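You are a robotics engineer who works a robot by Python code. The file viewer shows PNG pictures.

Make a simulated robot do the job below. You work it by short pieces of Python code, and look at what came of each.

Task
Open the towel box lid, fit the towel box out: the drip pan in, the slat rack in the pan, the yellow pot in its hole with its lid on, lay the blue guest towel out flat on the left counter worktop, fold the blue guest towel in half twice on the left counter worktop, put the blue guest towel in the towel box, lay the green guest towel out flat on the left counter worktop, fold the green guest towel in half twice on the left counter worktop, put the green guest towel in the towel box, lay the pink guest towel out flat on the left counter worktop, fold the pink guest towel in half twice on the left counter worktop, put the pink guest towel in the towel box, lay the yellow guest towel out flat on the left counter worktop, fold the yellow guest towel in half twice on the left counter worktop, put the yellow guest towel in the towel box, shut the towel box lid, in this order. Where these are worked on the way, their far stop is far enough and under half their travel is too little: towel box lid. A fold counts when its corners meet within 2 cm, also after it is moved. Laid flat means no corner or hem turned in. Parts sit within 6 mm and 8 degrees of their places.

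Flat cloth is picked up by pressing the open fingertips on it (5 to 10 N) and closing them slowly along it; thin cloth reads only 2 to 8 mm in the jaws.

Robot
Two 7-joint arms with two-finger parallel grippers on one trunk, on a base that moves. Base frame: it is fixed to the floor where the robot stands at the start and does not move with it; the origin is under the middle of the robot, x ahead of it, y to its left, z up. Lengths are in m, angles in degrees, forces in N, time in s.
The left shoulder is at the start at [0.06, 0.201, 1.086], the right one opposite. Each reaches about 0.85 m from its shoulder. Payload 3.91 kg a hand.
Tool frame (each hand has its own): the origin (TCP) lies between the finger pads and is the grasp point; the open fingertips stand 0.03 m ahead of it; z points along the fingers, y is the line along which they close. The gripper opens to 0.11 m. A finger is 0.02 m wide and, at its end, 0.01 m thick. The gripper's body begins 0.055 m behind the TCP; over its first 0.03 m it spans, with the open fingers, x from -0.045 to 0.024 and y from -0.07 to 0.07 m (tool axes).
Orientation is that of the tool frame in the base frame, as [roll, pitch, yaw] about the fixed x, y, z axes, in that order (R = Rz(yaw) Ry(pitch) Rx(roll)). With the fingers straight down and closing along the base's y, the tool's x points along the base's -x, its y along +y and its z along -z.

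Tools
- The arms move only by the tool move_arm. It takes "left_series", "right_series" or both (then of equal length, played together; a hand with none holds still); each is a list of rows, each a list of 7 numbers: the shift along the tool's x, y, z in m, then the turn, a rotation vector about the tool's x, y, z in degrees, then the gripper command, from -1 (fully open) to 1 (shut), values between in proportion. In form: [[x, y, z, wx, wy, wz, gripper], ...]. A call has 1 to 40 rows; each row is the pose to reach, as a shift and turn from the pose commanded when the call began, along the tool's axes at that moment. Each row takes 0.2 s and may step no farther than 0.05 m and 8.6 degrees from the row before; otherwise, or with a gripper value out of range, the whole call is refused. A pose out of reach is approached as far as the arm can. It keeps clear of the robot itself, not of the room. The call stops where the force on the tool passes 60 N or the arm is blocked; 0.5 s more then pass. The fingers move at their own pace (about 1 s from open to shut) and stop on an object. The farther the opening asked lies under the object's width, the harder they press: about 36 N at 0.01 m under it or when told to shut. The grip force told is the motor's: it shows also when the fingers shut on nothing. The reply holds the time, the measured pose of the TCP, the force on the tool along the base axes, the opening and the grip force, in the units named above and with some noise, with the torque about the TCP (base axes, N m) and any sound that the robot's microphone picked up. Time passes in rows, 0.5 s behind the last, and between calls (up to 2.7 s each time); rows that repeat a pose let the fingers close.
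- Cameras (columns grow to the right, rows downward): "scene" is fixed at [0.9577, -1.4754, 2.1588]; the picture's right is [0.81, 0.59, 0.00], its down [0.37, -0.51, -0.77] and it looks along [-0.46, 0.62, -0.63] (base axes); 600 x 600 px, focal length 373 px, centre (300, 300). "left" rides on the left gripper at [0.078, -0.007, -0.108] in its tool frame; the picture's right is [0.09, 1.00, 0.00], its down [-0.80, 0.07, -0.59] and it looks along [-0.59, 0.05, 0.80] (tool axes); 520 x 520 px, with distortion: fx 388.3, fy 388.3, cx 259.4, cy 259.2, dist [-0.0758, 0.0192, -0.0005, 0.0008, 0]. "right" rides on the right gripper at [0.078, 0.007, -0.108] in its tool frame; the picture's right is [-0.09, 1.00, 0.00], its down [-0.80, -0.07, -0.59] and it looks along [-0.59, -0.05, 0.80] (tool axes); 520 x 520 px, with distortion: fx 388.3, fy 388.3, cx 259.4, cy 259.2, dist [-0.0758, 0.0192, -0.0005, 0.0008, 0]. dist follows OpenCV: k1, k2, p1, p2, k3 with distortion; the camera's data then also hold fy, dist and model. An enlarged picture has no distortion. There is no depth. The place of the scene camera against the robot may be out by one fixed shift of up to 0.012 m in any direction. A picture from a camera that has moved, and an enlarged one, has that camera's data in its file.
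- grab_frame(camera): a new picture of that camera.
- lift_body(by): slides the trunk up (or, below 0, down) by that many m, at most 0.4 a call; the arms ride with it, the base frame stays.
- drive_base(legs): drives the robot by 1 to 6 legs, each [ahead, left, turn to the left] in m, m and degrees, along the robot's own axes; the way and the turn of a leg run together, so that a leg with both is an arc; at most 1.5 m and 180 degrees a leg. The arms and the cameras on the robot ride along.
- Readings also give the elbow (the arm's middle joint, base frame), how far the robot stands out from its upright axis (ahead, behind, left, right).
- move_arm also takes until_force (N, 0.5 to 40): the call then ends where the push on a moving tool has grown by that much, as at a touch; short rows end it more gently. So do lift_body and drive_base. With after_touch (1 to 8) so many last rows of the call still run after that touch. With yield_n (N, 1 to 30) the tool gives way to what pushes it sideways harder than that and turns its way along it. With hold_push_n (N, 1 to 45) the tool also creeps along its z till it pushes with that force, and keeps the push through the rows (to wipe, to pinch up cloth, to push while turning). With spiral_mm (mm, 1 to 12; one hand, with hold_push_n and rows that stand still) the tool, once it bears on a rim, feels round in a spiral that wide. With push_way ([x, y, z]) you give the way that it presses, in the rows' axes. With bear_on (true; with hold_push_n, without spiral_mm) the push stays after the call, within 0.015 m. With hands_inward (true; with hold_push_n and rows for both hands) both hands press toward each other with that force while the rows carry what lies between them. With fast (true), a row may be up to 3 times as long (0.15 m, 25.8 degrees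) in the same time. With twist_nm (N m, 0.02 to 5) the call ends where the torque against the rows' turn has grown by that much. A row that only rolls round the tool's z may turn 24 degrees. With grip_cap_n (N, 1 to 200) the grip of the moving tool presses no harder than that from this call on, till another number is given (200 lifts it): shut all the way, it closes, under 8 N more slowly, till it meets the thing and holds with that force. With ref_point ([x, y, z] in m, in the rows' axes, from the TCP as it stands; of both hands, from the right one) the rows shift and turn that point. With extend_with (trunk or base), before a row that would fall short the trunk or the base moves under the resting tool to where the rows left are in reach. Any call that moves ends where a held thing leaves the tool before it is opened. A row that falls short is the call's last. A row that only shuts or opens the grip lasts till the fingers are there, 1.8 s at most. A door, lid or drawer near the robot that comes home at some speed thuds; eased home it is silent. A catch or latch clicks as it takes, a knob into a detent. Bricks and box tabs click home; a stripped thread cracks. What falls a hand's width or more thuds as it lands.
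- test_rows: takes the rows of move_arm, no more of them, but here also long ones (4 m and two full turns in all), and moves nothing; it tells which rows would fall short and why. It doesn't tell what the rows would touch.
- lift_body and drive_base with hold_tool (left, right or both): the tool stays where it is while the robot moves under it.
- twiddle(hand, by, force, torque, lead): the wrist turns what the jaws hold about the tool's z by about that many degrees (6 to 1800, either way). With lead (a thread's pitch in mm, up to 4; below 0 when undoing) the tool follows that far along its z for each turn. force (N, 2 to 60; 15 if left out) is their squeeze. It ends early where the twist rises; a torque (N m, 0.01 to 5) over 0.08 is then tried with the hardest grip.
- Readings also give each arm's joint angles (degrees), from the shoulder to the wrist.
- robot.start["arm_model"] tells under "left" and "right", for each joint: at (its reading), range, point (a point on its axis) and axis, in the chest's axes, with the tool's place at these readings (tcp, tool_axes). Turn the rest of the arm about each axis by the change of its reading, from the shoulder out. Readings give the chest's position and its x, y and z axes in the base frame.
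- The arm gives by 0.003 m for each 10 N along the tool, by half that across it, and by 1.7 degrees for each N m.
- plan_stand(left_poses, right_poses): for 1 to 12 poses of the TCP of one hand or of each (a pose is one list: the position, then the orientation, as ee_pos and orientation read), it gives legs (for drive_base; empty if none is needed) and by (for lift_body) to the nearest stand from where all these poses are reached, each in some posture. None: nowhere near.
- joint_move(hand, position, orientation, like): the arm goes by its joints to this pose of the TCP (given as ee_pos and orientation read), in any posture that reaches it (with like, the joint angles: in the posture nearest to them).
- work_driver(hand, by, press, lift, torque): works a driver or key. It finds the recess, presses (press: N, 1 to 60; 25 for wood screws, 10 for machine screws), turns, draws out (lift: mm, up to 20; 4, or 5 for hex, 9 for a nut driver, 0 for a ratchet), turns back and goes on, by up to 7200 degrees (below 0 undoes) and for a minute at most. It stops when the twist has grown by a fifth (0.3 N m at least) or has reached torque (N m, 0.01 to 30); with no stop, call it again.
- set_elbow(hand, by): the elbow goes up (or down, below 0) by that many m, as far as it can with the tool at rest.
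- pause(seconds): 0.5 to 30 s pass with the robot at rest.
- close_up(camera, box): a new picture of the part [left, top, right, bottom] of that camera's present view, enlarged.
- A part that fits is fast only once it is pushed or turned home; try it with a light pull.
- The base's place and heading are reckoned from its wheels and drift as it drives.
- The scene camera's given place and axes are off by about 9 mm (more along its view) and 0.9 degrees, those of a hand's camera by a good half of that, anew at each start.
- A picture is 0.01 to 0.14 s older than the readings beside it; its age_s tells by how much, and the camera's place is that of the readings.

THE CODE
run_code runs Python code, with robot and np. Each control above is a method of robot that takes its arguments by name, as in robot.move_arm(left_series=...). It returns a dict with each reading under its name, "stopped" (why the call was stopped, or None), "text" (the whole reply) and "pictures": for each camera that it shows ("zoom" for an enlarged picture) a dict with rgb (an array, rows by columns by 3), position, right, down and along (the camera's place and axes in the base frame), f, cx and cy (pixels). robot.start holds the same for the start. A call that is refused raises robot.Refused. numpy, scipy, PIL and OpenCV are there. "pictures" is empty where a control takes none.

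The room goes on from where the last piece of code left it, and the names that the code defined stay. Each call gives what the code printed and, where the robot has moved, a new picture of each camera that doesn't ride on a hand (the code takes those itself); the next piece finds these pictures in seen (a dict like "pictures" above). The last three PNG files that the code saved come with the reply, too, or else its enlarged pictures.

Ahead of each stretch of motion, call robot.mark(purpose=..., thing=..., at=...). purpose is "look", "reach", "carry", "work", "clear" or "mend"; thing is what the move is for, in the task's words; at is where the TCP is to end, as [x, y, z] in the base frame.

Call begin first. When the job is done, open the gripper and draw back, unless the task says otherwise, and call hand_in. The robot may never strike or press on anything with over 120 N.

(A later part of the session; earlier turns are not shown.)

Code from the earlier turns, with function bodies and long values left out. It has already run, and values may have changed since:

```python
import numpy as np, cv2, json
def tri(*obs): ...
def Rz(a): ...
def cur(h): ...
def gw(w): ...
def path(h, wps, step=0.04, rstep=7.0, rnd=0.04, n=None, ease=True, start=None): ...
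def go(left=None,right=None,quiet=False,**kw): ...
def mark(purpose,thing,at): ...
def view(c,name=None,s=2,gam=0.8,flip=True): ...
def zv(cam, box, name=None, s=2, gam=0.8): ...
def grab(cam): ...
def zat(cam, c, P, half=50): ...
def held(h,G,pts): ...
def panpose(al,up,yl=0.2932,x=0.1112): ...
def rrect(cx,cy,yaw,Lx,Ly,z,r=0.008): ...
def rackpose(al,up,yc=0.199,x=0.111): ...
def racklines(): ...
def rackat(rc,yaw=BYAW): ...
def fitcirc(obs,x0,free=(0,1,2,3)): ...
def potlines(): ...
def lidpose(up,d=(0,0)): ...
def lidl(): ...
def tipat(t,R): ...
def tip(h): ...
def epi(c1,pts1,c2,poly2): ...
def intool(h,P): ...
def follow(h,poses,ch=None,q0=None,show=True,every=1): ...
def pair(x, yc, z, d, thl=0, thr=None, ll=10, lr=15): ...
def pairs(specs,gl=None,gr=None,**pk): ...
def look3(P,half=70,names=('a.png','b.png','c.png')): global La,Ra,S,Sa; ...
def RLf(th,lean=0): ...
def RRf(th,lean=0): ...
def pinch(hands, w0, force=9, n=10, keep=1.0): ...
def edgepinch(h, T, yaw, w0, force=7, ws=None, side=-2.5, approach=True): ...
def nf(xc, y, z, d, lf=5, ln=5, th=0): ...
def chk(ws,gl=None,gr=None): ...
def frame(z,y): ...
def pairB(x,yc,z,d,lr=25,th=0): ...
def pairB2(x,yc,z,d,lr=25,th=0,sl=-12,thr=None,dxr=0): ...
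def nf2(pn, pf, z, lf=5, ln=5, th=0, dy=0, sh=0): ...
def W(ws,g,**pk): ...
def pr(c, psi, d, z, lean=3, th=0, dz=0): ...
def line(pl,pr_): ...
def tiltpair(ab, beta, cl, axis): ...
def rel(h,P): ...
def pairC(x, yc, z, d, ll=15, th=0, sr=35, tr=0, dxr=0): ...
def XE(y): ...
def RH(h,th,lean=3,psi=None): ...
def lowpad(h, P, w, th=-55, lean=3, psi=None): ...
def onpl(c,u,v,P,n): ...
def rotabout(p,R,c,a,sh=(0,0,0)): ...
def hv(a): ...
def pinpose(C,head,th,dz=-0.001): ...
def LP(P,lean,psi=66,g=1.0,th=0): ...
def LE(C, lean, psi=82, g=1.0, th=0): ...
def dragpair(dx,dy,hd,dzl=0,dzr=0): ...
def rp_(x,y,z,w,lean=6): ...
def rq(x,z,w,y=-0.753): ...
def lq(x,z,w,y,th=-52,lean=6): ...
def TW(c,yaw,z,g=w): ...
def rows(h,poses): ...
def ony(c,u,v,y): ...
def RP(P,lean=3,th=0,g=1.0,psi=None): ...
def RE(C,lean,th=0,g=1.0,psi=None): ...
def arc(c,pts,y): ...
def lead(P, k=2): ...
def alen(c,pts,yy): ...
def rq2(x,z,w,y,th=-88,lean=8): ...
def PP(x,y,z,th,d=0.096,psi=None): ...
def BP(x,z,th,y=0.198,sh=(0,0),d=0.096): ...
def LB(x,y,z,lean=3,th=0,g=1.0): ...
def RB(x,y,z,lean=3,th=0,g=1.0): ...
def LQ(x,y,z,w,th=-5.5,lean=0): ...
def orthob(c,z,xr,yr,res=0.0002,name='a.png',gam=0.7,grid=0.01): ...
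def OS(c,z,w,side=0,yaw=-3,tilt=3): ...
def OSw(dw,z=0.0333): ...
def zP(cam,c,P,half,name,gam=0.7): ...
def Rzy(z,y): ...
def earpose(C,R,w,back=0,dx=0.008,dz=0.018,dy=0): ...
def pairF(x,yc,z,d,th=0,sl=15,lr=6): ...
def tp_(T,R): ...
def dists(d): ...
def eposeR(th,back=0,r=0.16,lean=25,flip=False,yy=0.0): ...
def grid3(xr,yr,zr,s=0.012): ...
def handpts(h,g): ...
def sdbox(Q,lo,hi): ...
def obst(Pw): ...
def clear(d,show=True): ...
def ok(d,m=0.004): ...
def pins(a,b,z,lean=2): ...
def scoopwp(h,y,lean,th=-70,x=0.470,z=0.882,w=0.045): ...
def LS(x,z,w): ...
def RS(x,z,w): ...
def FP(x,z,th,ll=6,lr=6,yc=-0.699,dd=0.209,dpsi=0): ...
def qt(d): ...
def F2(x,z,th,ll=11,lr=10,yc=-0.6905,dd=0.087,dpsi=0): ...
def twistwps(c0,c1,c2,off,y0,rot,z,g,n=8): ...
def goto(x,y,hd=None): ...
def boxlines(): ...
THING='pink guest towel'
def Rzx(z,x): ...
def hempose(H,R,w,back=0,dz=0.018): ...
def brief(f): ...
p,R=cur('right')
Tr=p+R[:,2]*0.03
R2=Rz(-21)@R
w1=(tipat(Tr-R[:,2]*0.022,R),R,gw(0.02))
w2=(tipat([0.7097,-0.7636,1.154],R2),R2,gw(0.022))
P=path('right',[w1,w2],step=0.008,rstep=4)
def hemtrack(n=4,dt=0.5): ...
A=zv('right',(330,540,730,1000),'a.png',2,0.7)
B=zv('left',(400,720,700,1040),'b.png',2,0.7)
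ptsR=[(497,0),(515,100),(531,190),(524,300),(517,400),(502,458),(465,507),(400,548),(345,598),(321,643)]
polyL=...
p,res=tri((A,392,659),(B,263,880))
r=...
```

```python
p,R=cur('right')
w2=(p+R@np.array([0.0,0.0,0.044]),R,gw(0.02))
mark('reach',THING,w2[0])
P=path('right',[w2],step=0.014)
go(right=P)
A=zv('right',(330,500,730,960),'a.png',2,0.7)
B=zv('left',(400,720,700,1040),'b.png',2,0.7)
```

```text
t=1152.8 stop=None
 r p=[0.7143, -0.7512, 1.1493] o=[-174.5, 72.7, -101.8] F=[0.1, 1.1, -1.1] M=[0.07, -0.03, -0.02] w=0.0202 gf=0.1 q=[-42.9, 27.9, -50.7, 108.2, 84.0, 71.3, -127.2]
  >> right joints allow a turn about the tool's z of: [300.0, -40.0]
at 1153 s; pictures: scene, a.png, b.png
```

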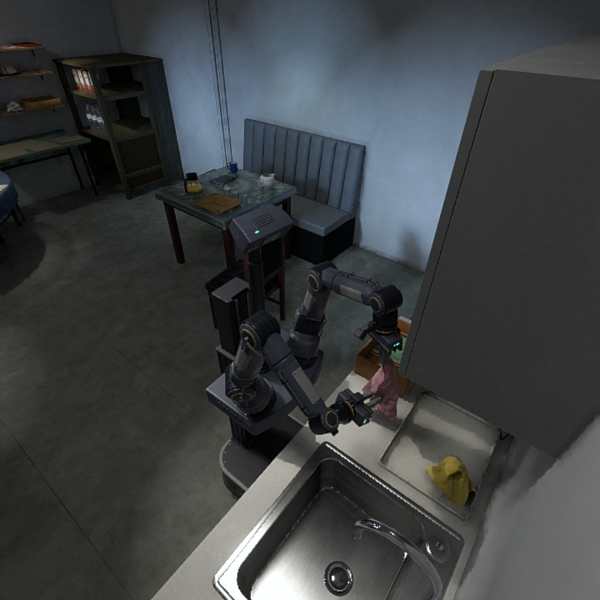

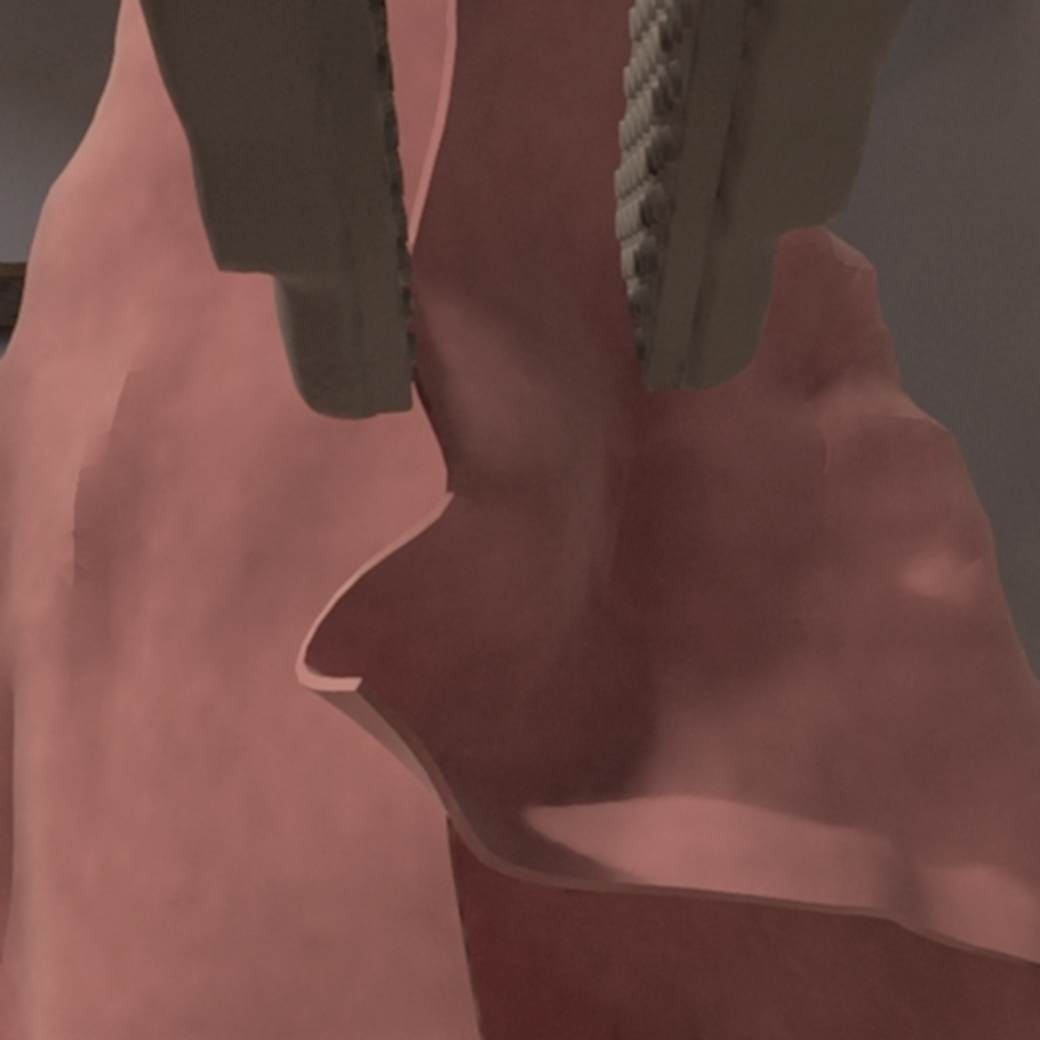

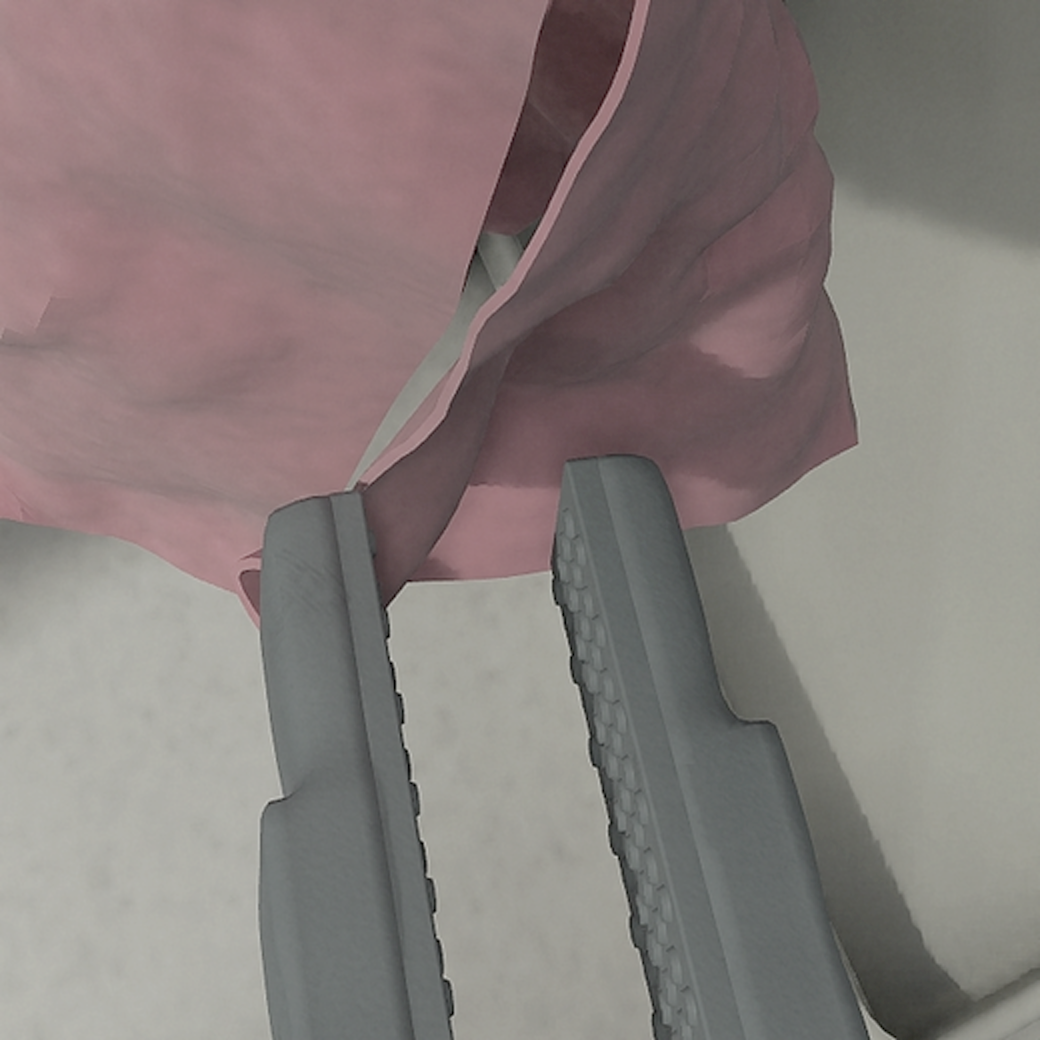

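```python
p,R=cur('right')
ws=[(p+R@np.array([-0.004*s,0.002*s,-0.02*s]),R,gw(0.02 if s<0.7 else 0.03)) for s in (0.2,0.4,0.58,0.74,0.87,0.96,1.0)]
mark('mend',THING,ws[-1][0])
go(right=ws)
def strip(cam,box,n=4,dt=0.5,name='c.png'):
    ims=[]
    for i in range(n):
        v=zv(cam,box,None,1,0.7); ims.append(v['rgb'])
        if i<n-1: robot.pause(seconds=dt)
    from PIL import Image
    top=np.hstack(ims[:2]); bot=np.hstack(ims[2:4]); Image.fromarray(np.vstack([top,bot]).astype(np.uint8)).save(name)
try:
    strip('left',(420,780,680,1040))
except Exception as e: print(e)
A=zv('right',(330,500,730,960),'a.png',2,0.7)
B=zv('left',(400,720,700,1040),'b.png',2,0.7)
```

```text
t=1154.8 stop=None
 r p=[0.7065, -0.7677, 1.1588] o=[-174.6, 72.7, -102.5] F=[-0.2, 1.2, -1.1] M=[0.06, -0.04, -0.07] w=0.0299 gf=0.1 q=[-43.1, 24.7, -52.1, 109.0, 81.1, 71.5, -125.8]
  >> right joints allow a turn about the tool's z of: [290.0, -40.0]
at 1157 s; pictures: scene, c.png, a.png, b.png
```

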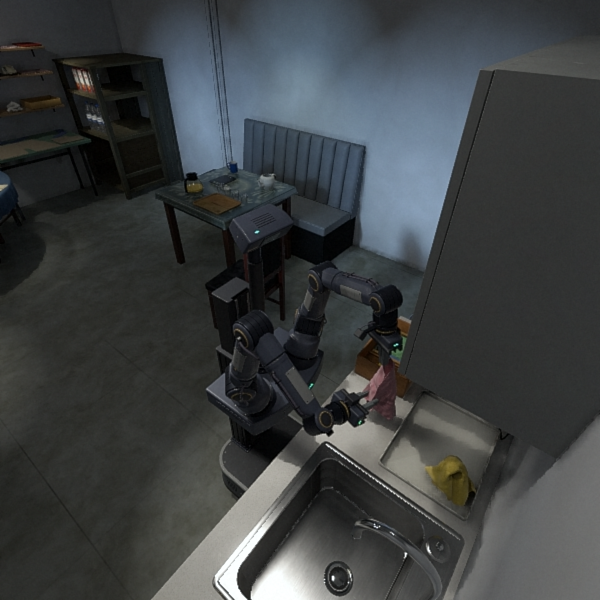

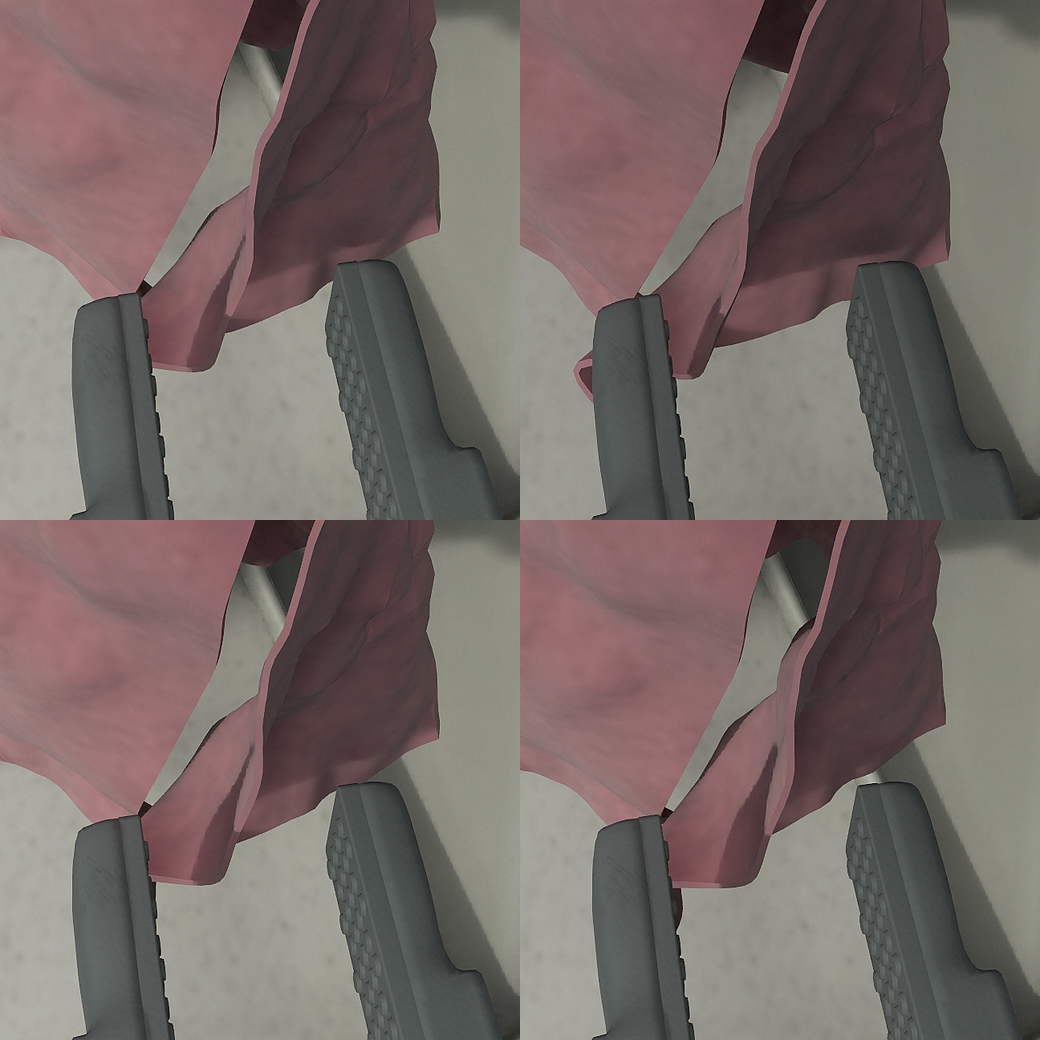

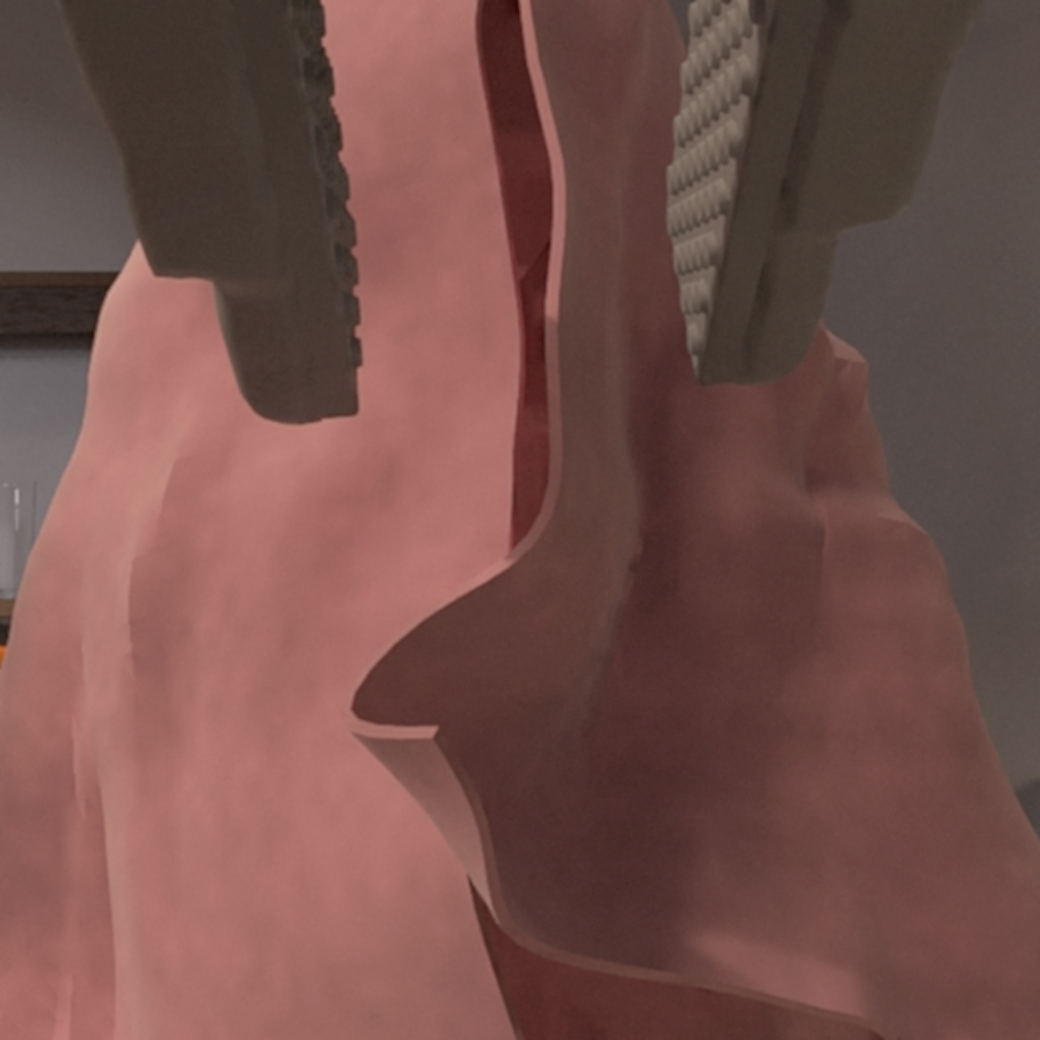

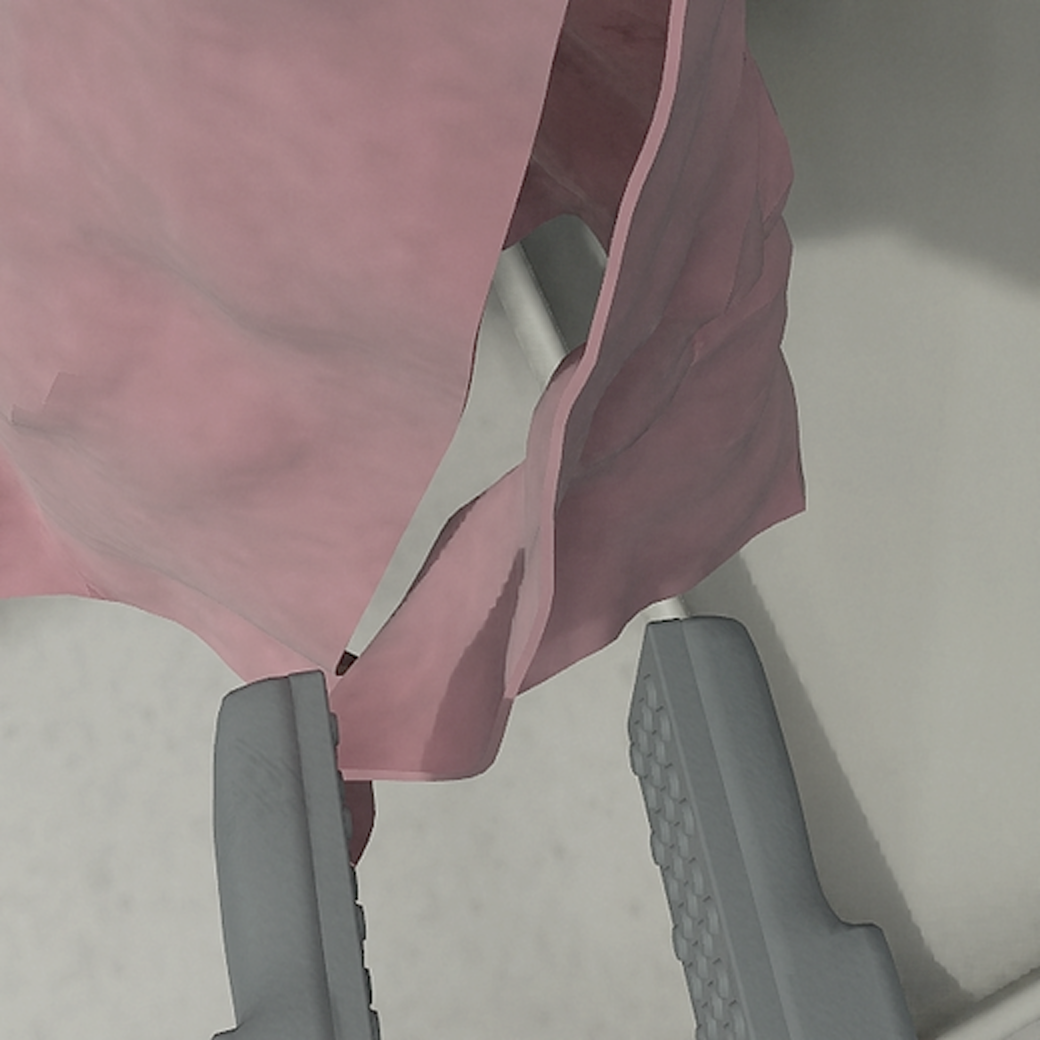

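```python
p,R=cur('right')
ws=[(p+R@np.array([0.002*s,0.0,0.019*s]),R,gw(w)) for s,w in ((0.3,0.03),(0.7,0.03),(1.0,0.018),(1.0,0.012))]
mark('reach',THING,ws[-1][0])
go(right=ws)
A=zv('right',(330,500,730,960),'a.png',2,0.7)
B=zv('left',(400,720,700,1040),'b.png',2,0.7)
S=grab('scene');Sz=zat('scene',S,np.array([0.72,-0.735,1.15]),25); Sv=view(Sz,'c.png',2,0.6,flip=False)
```

```text
t=1157.9 stop=None
 r p=[0.7117, -0.7511, 1.1516] o=[-174.3, 72.5, -102.1] F=[0.3, 1.0, -1.0] M=[0.06, -0.01, 0.02] w=0.0119 gf=0.1 q=[-44.1, 27.3, -51.7, 108.9, 84.0, 70.7, -127.0]
  >> right joints allow a turn about the tool's z of: [300.0, -40.0]
at 1159 s; pictures: scene, a.png, b.png, c.png
```

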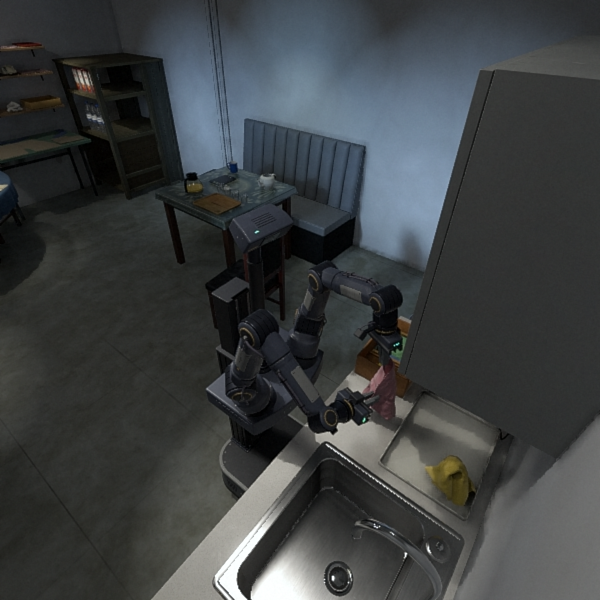

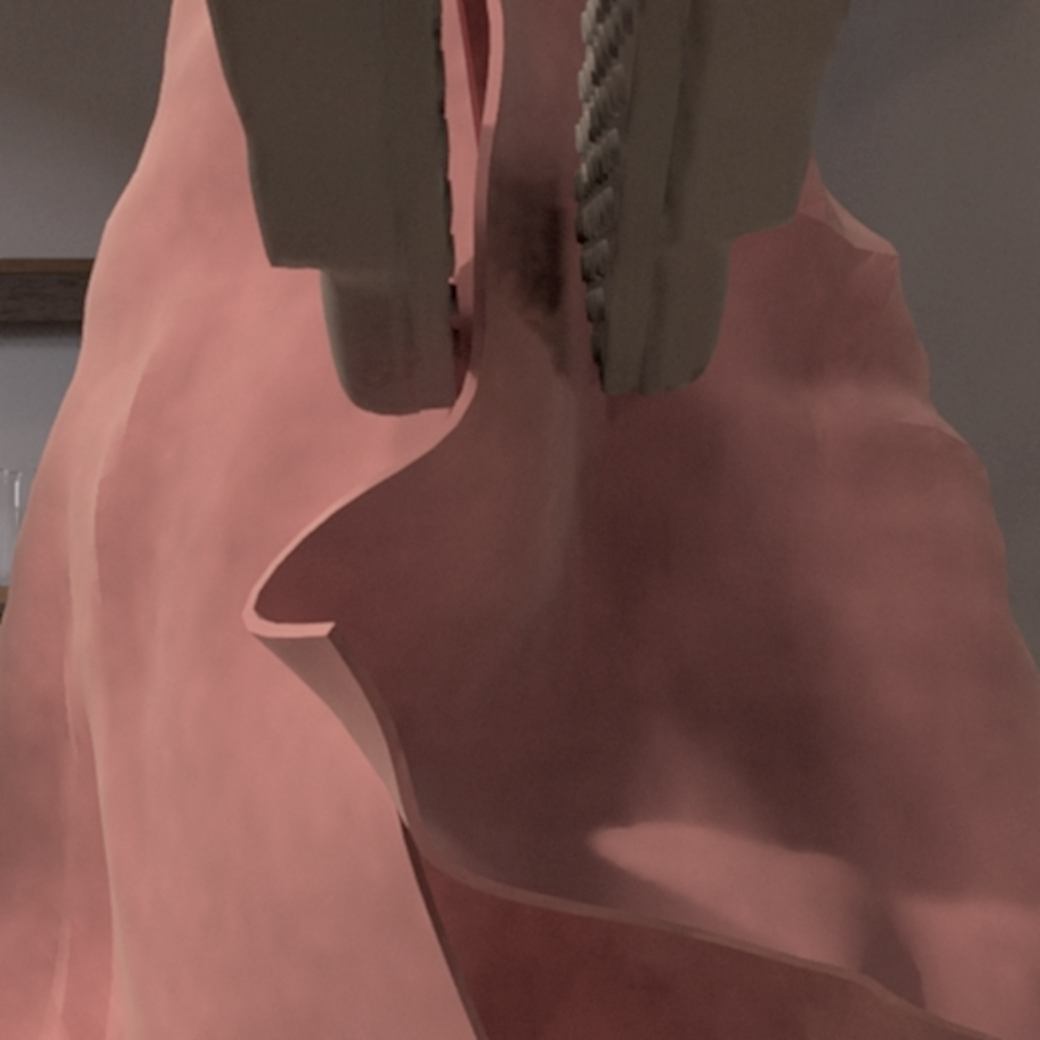

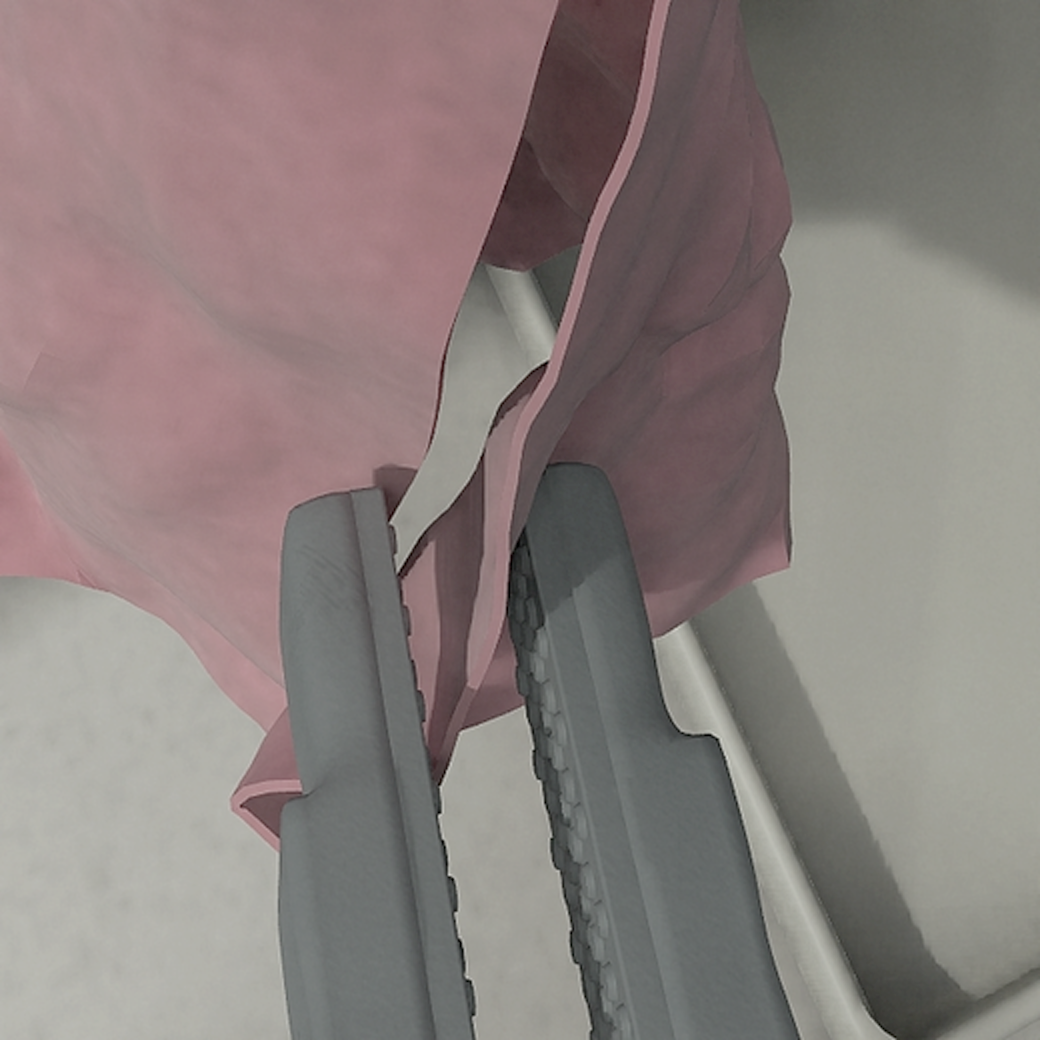

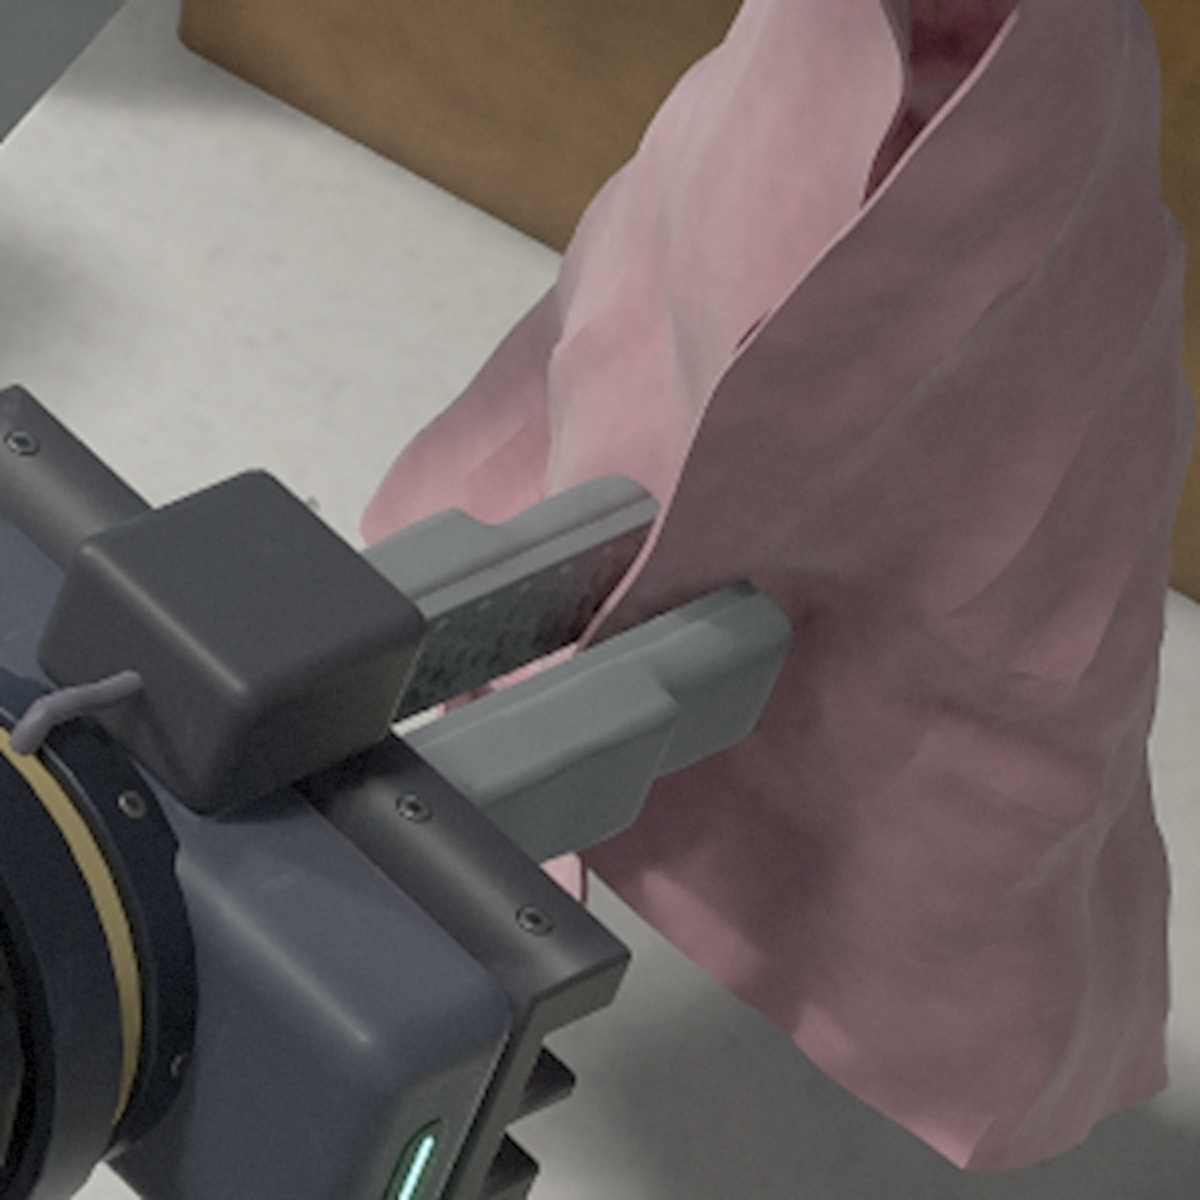

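```python
p,R=cur('right')
ws=[(p+R@np.array([x,0.001,0.0]),R,gw(0.005)) for x in (0.0,0.002,0.008,0.016,0.024,0.030,0.033)]
mark('work',THING,ws[-1][0])
go(right=ws)
A=zv('right',(380,500,700,820),'a.png',2,0.7)
B=zv('left',(400,720,700,1040),'b.png',2,0.7)
S=grab('scene');Sz=zat('scene',S,np.array([0.715,-0.735,1.12]),25); Sv=view(Sz,'c.png',2,0.6,flip=False)
```

```text
t=1160.6 stop=None
 r p=[0.7092, -0.7602, 1.1201] o=[-174.7, 72.5, -102.4] F=[0.2, 1.2, -0.8] M=[0.04, -0.01, -0.01] w=0.0040 gf=0.0 q=[-39.6, 30.3, -50.0, 111.2, 86.1, 72.8, -133.3]
  >> right joints allow a turn about the tool's z of: [300.0, -40.0]
at 1161 s; pictures: scene, a.png, b.png, c.png
```

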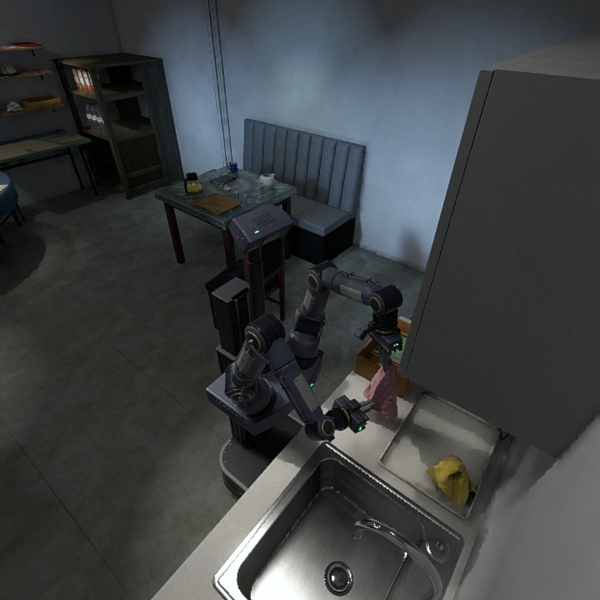

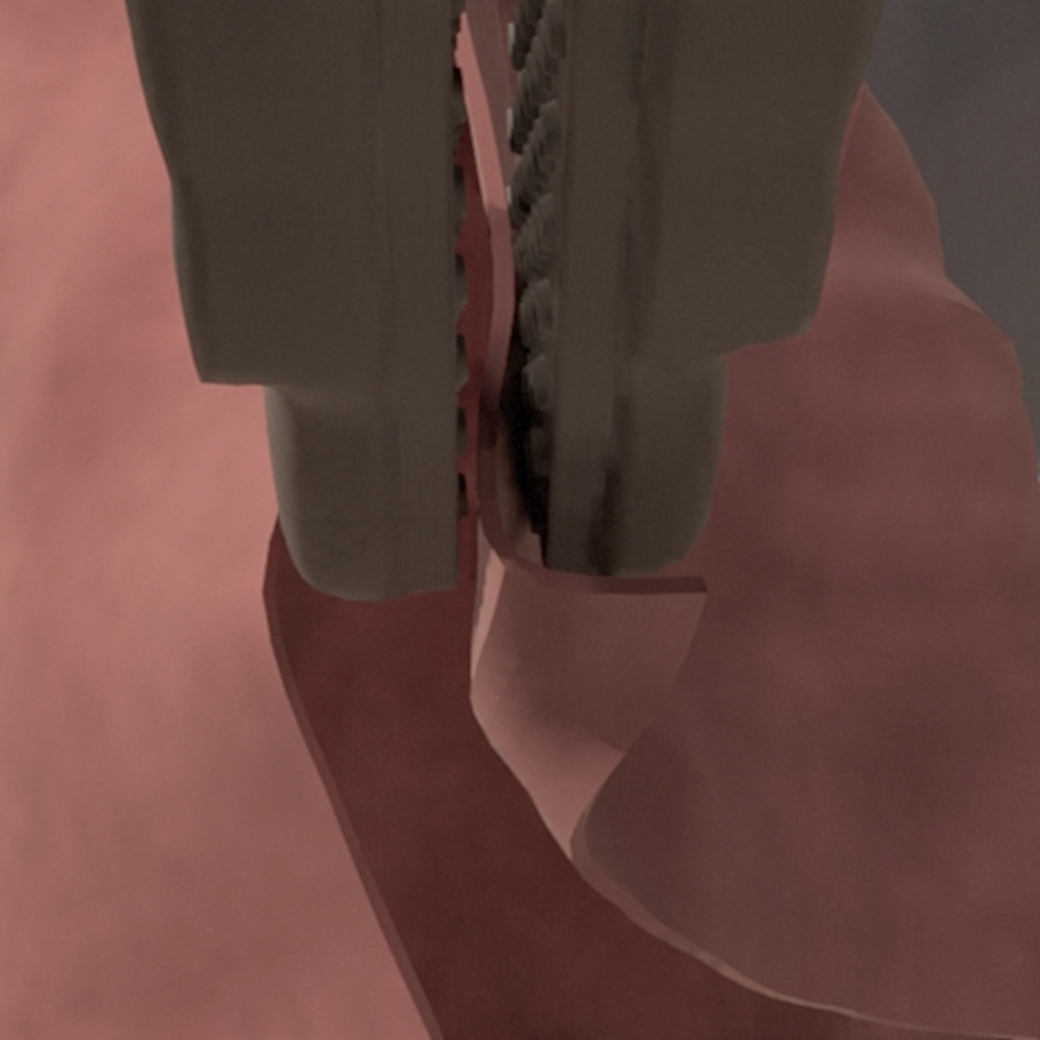

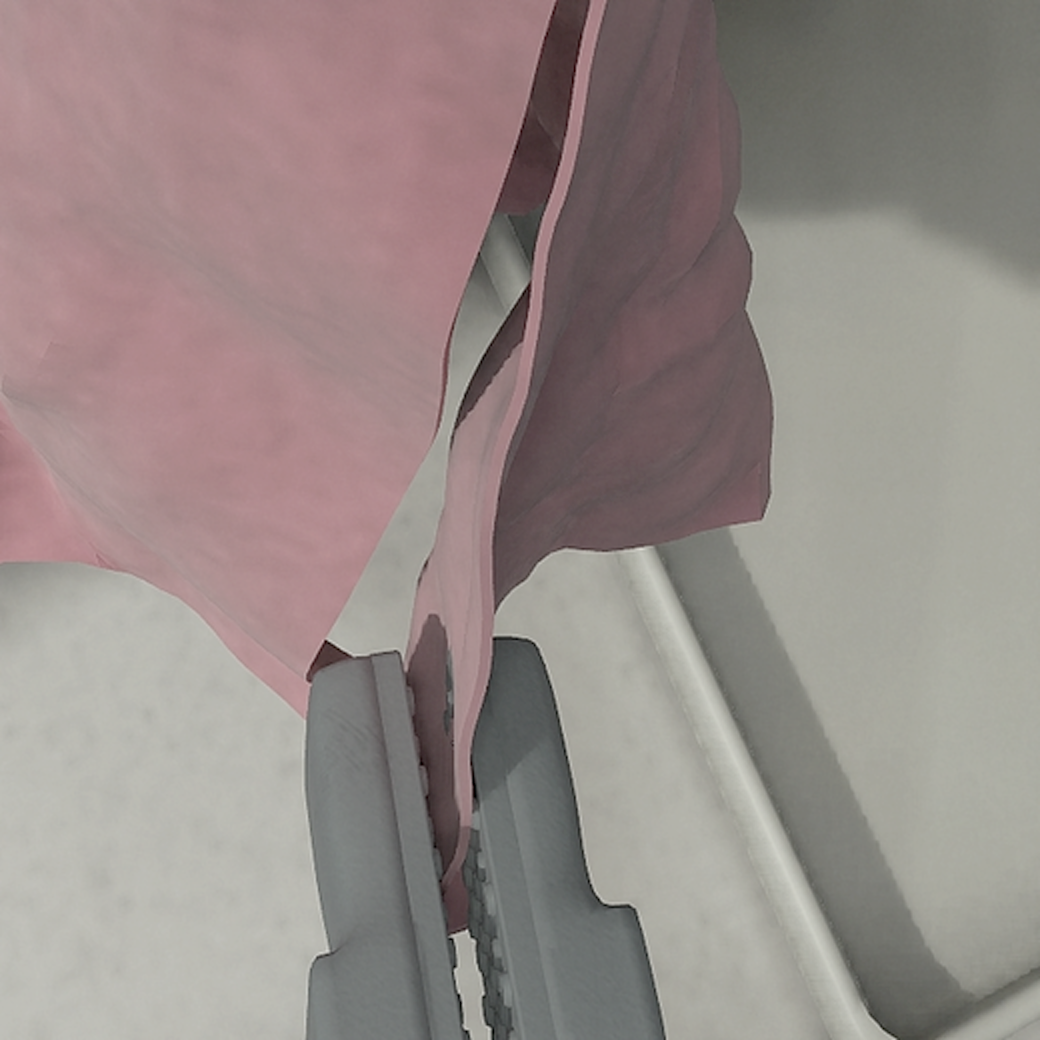

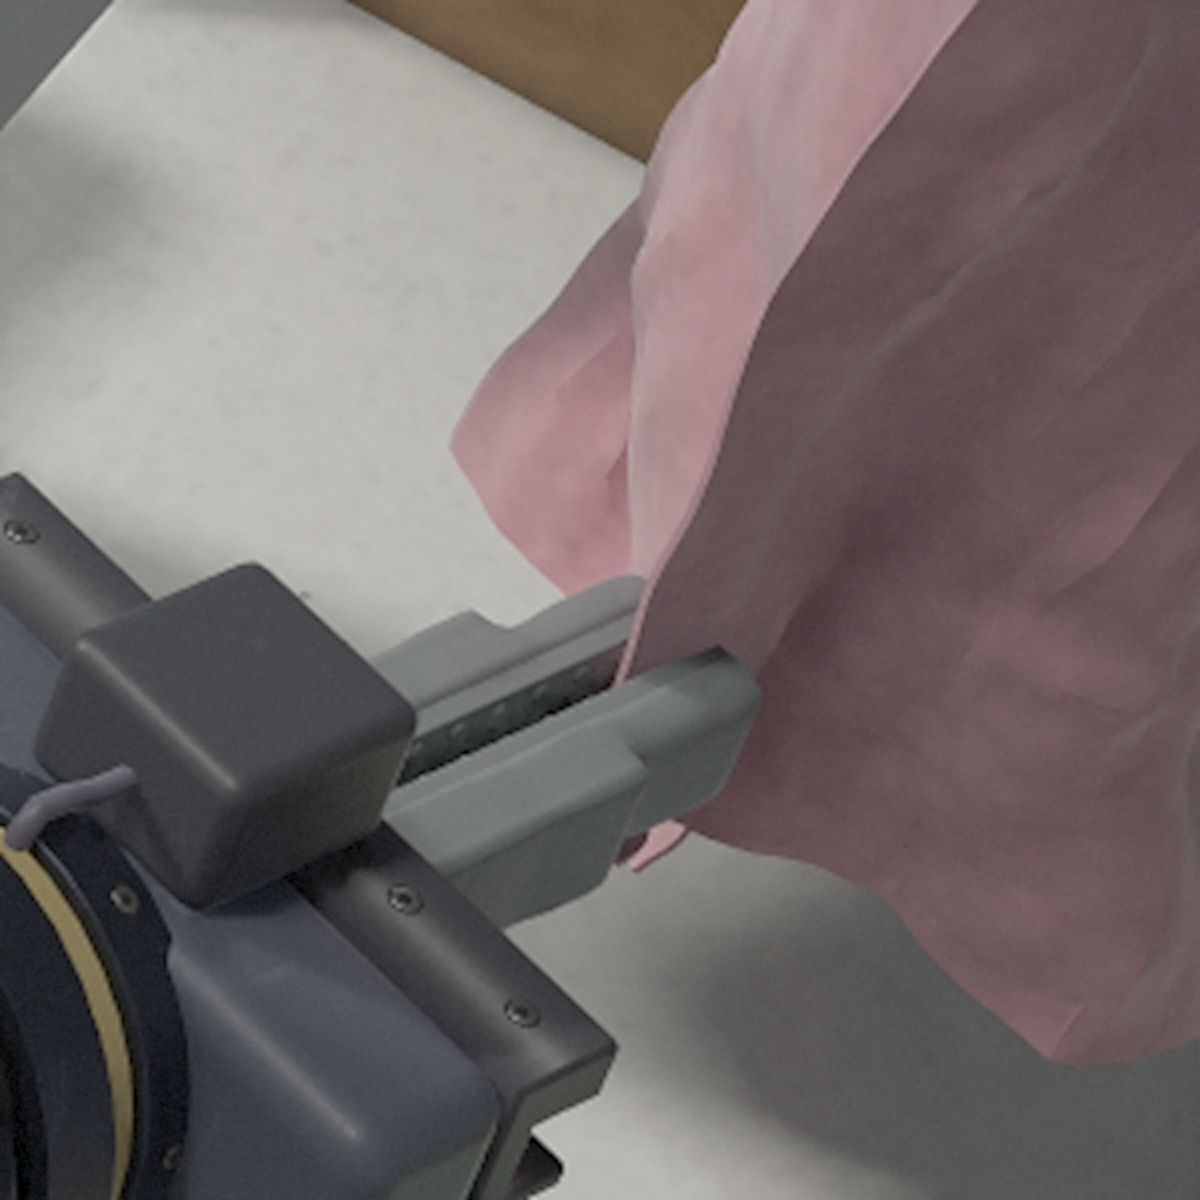

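```python
p,R=cur('right')
ws=[(p+R@np.array([x,0.0,z]),R,gw(0.005)) for x,z in ((0.004,0.0005),(0.009,0.001),(0.013,0.0015),(0.015,0.0015))]
mark('work',THING,ws[-1][0])
go(right=ws)
A=zv('right',(380,500,700,820),'a.png',2,0.7)
B=zv('left',(400,720,700,1040),'b.png',2,0.7)
S=grab('scene');Sz=zat('scene',S,np.array([0.715,-0.735,1.11]),20); Sv=view(Sz,'c.png',2,0.6,flip=False)
```

```text
t=1162.0 stop=None
 r p=[0.7084, -0.7631, 1.1055] o=[-174.7, 72.6, -102.5] F=[0.1, 0.9, -0.9] M=[0.06, -0.02, -0.01] w=0.0040 gf=0.1 q=[-37.5, 31.9, -49.1, 112.0, 87.1, 73.6, -136.2]
  >> right joints allow a turn about the tool's z of: [300.0, -30.0]
at 1162 s; pictures: scene, a.png, b.png, c.png
```

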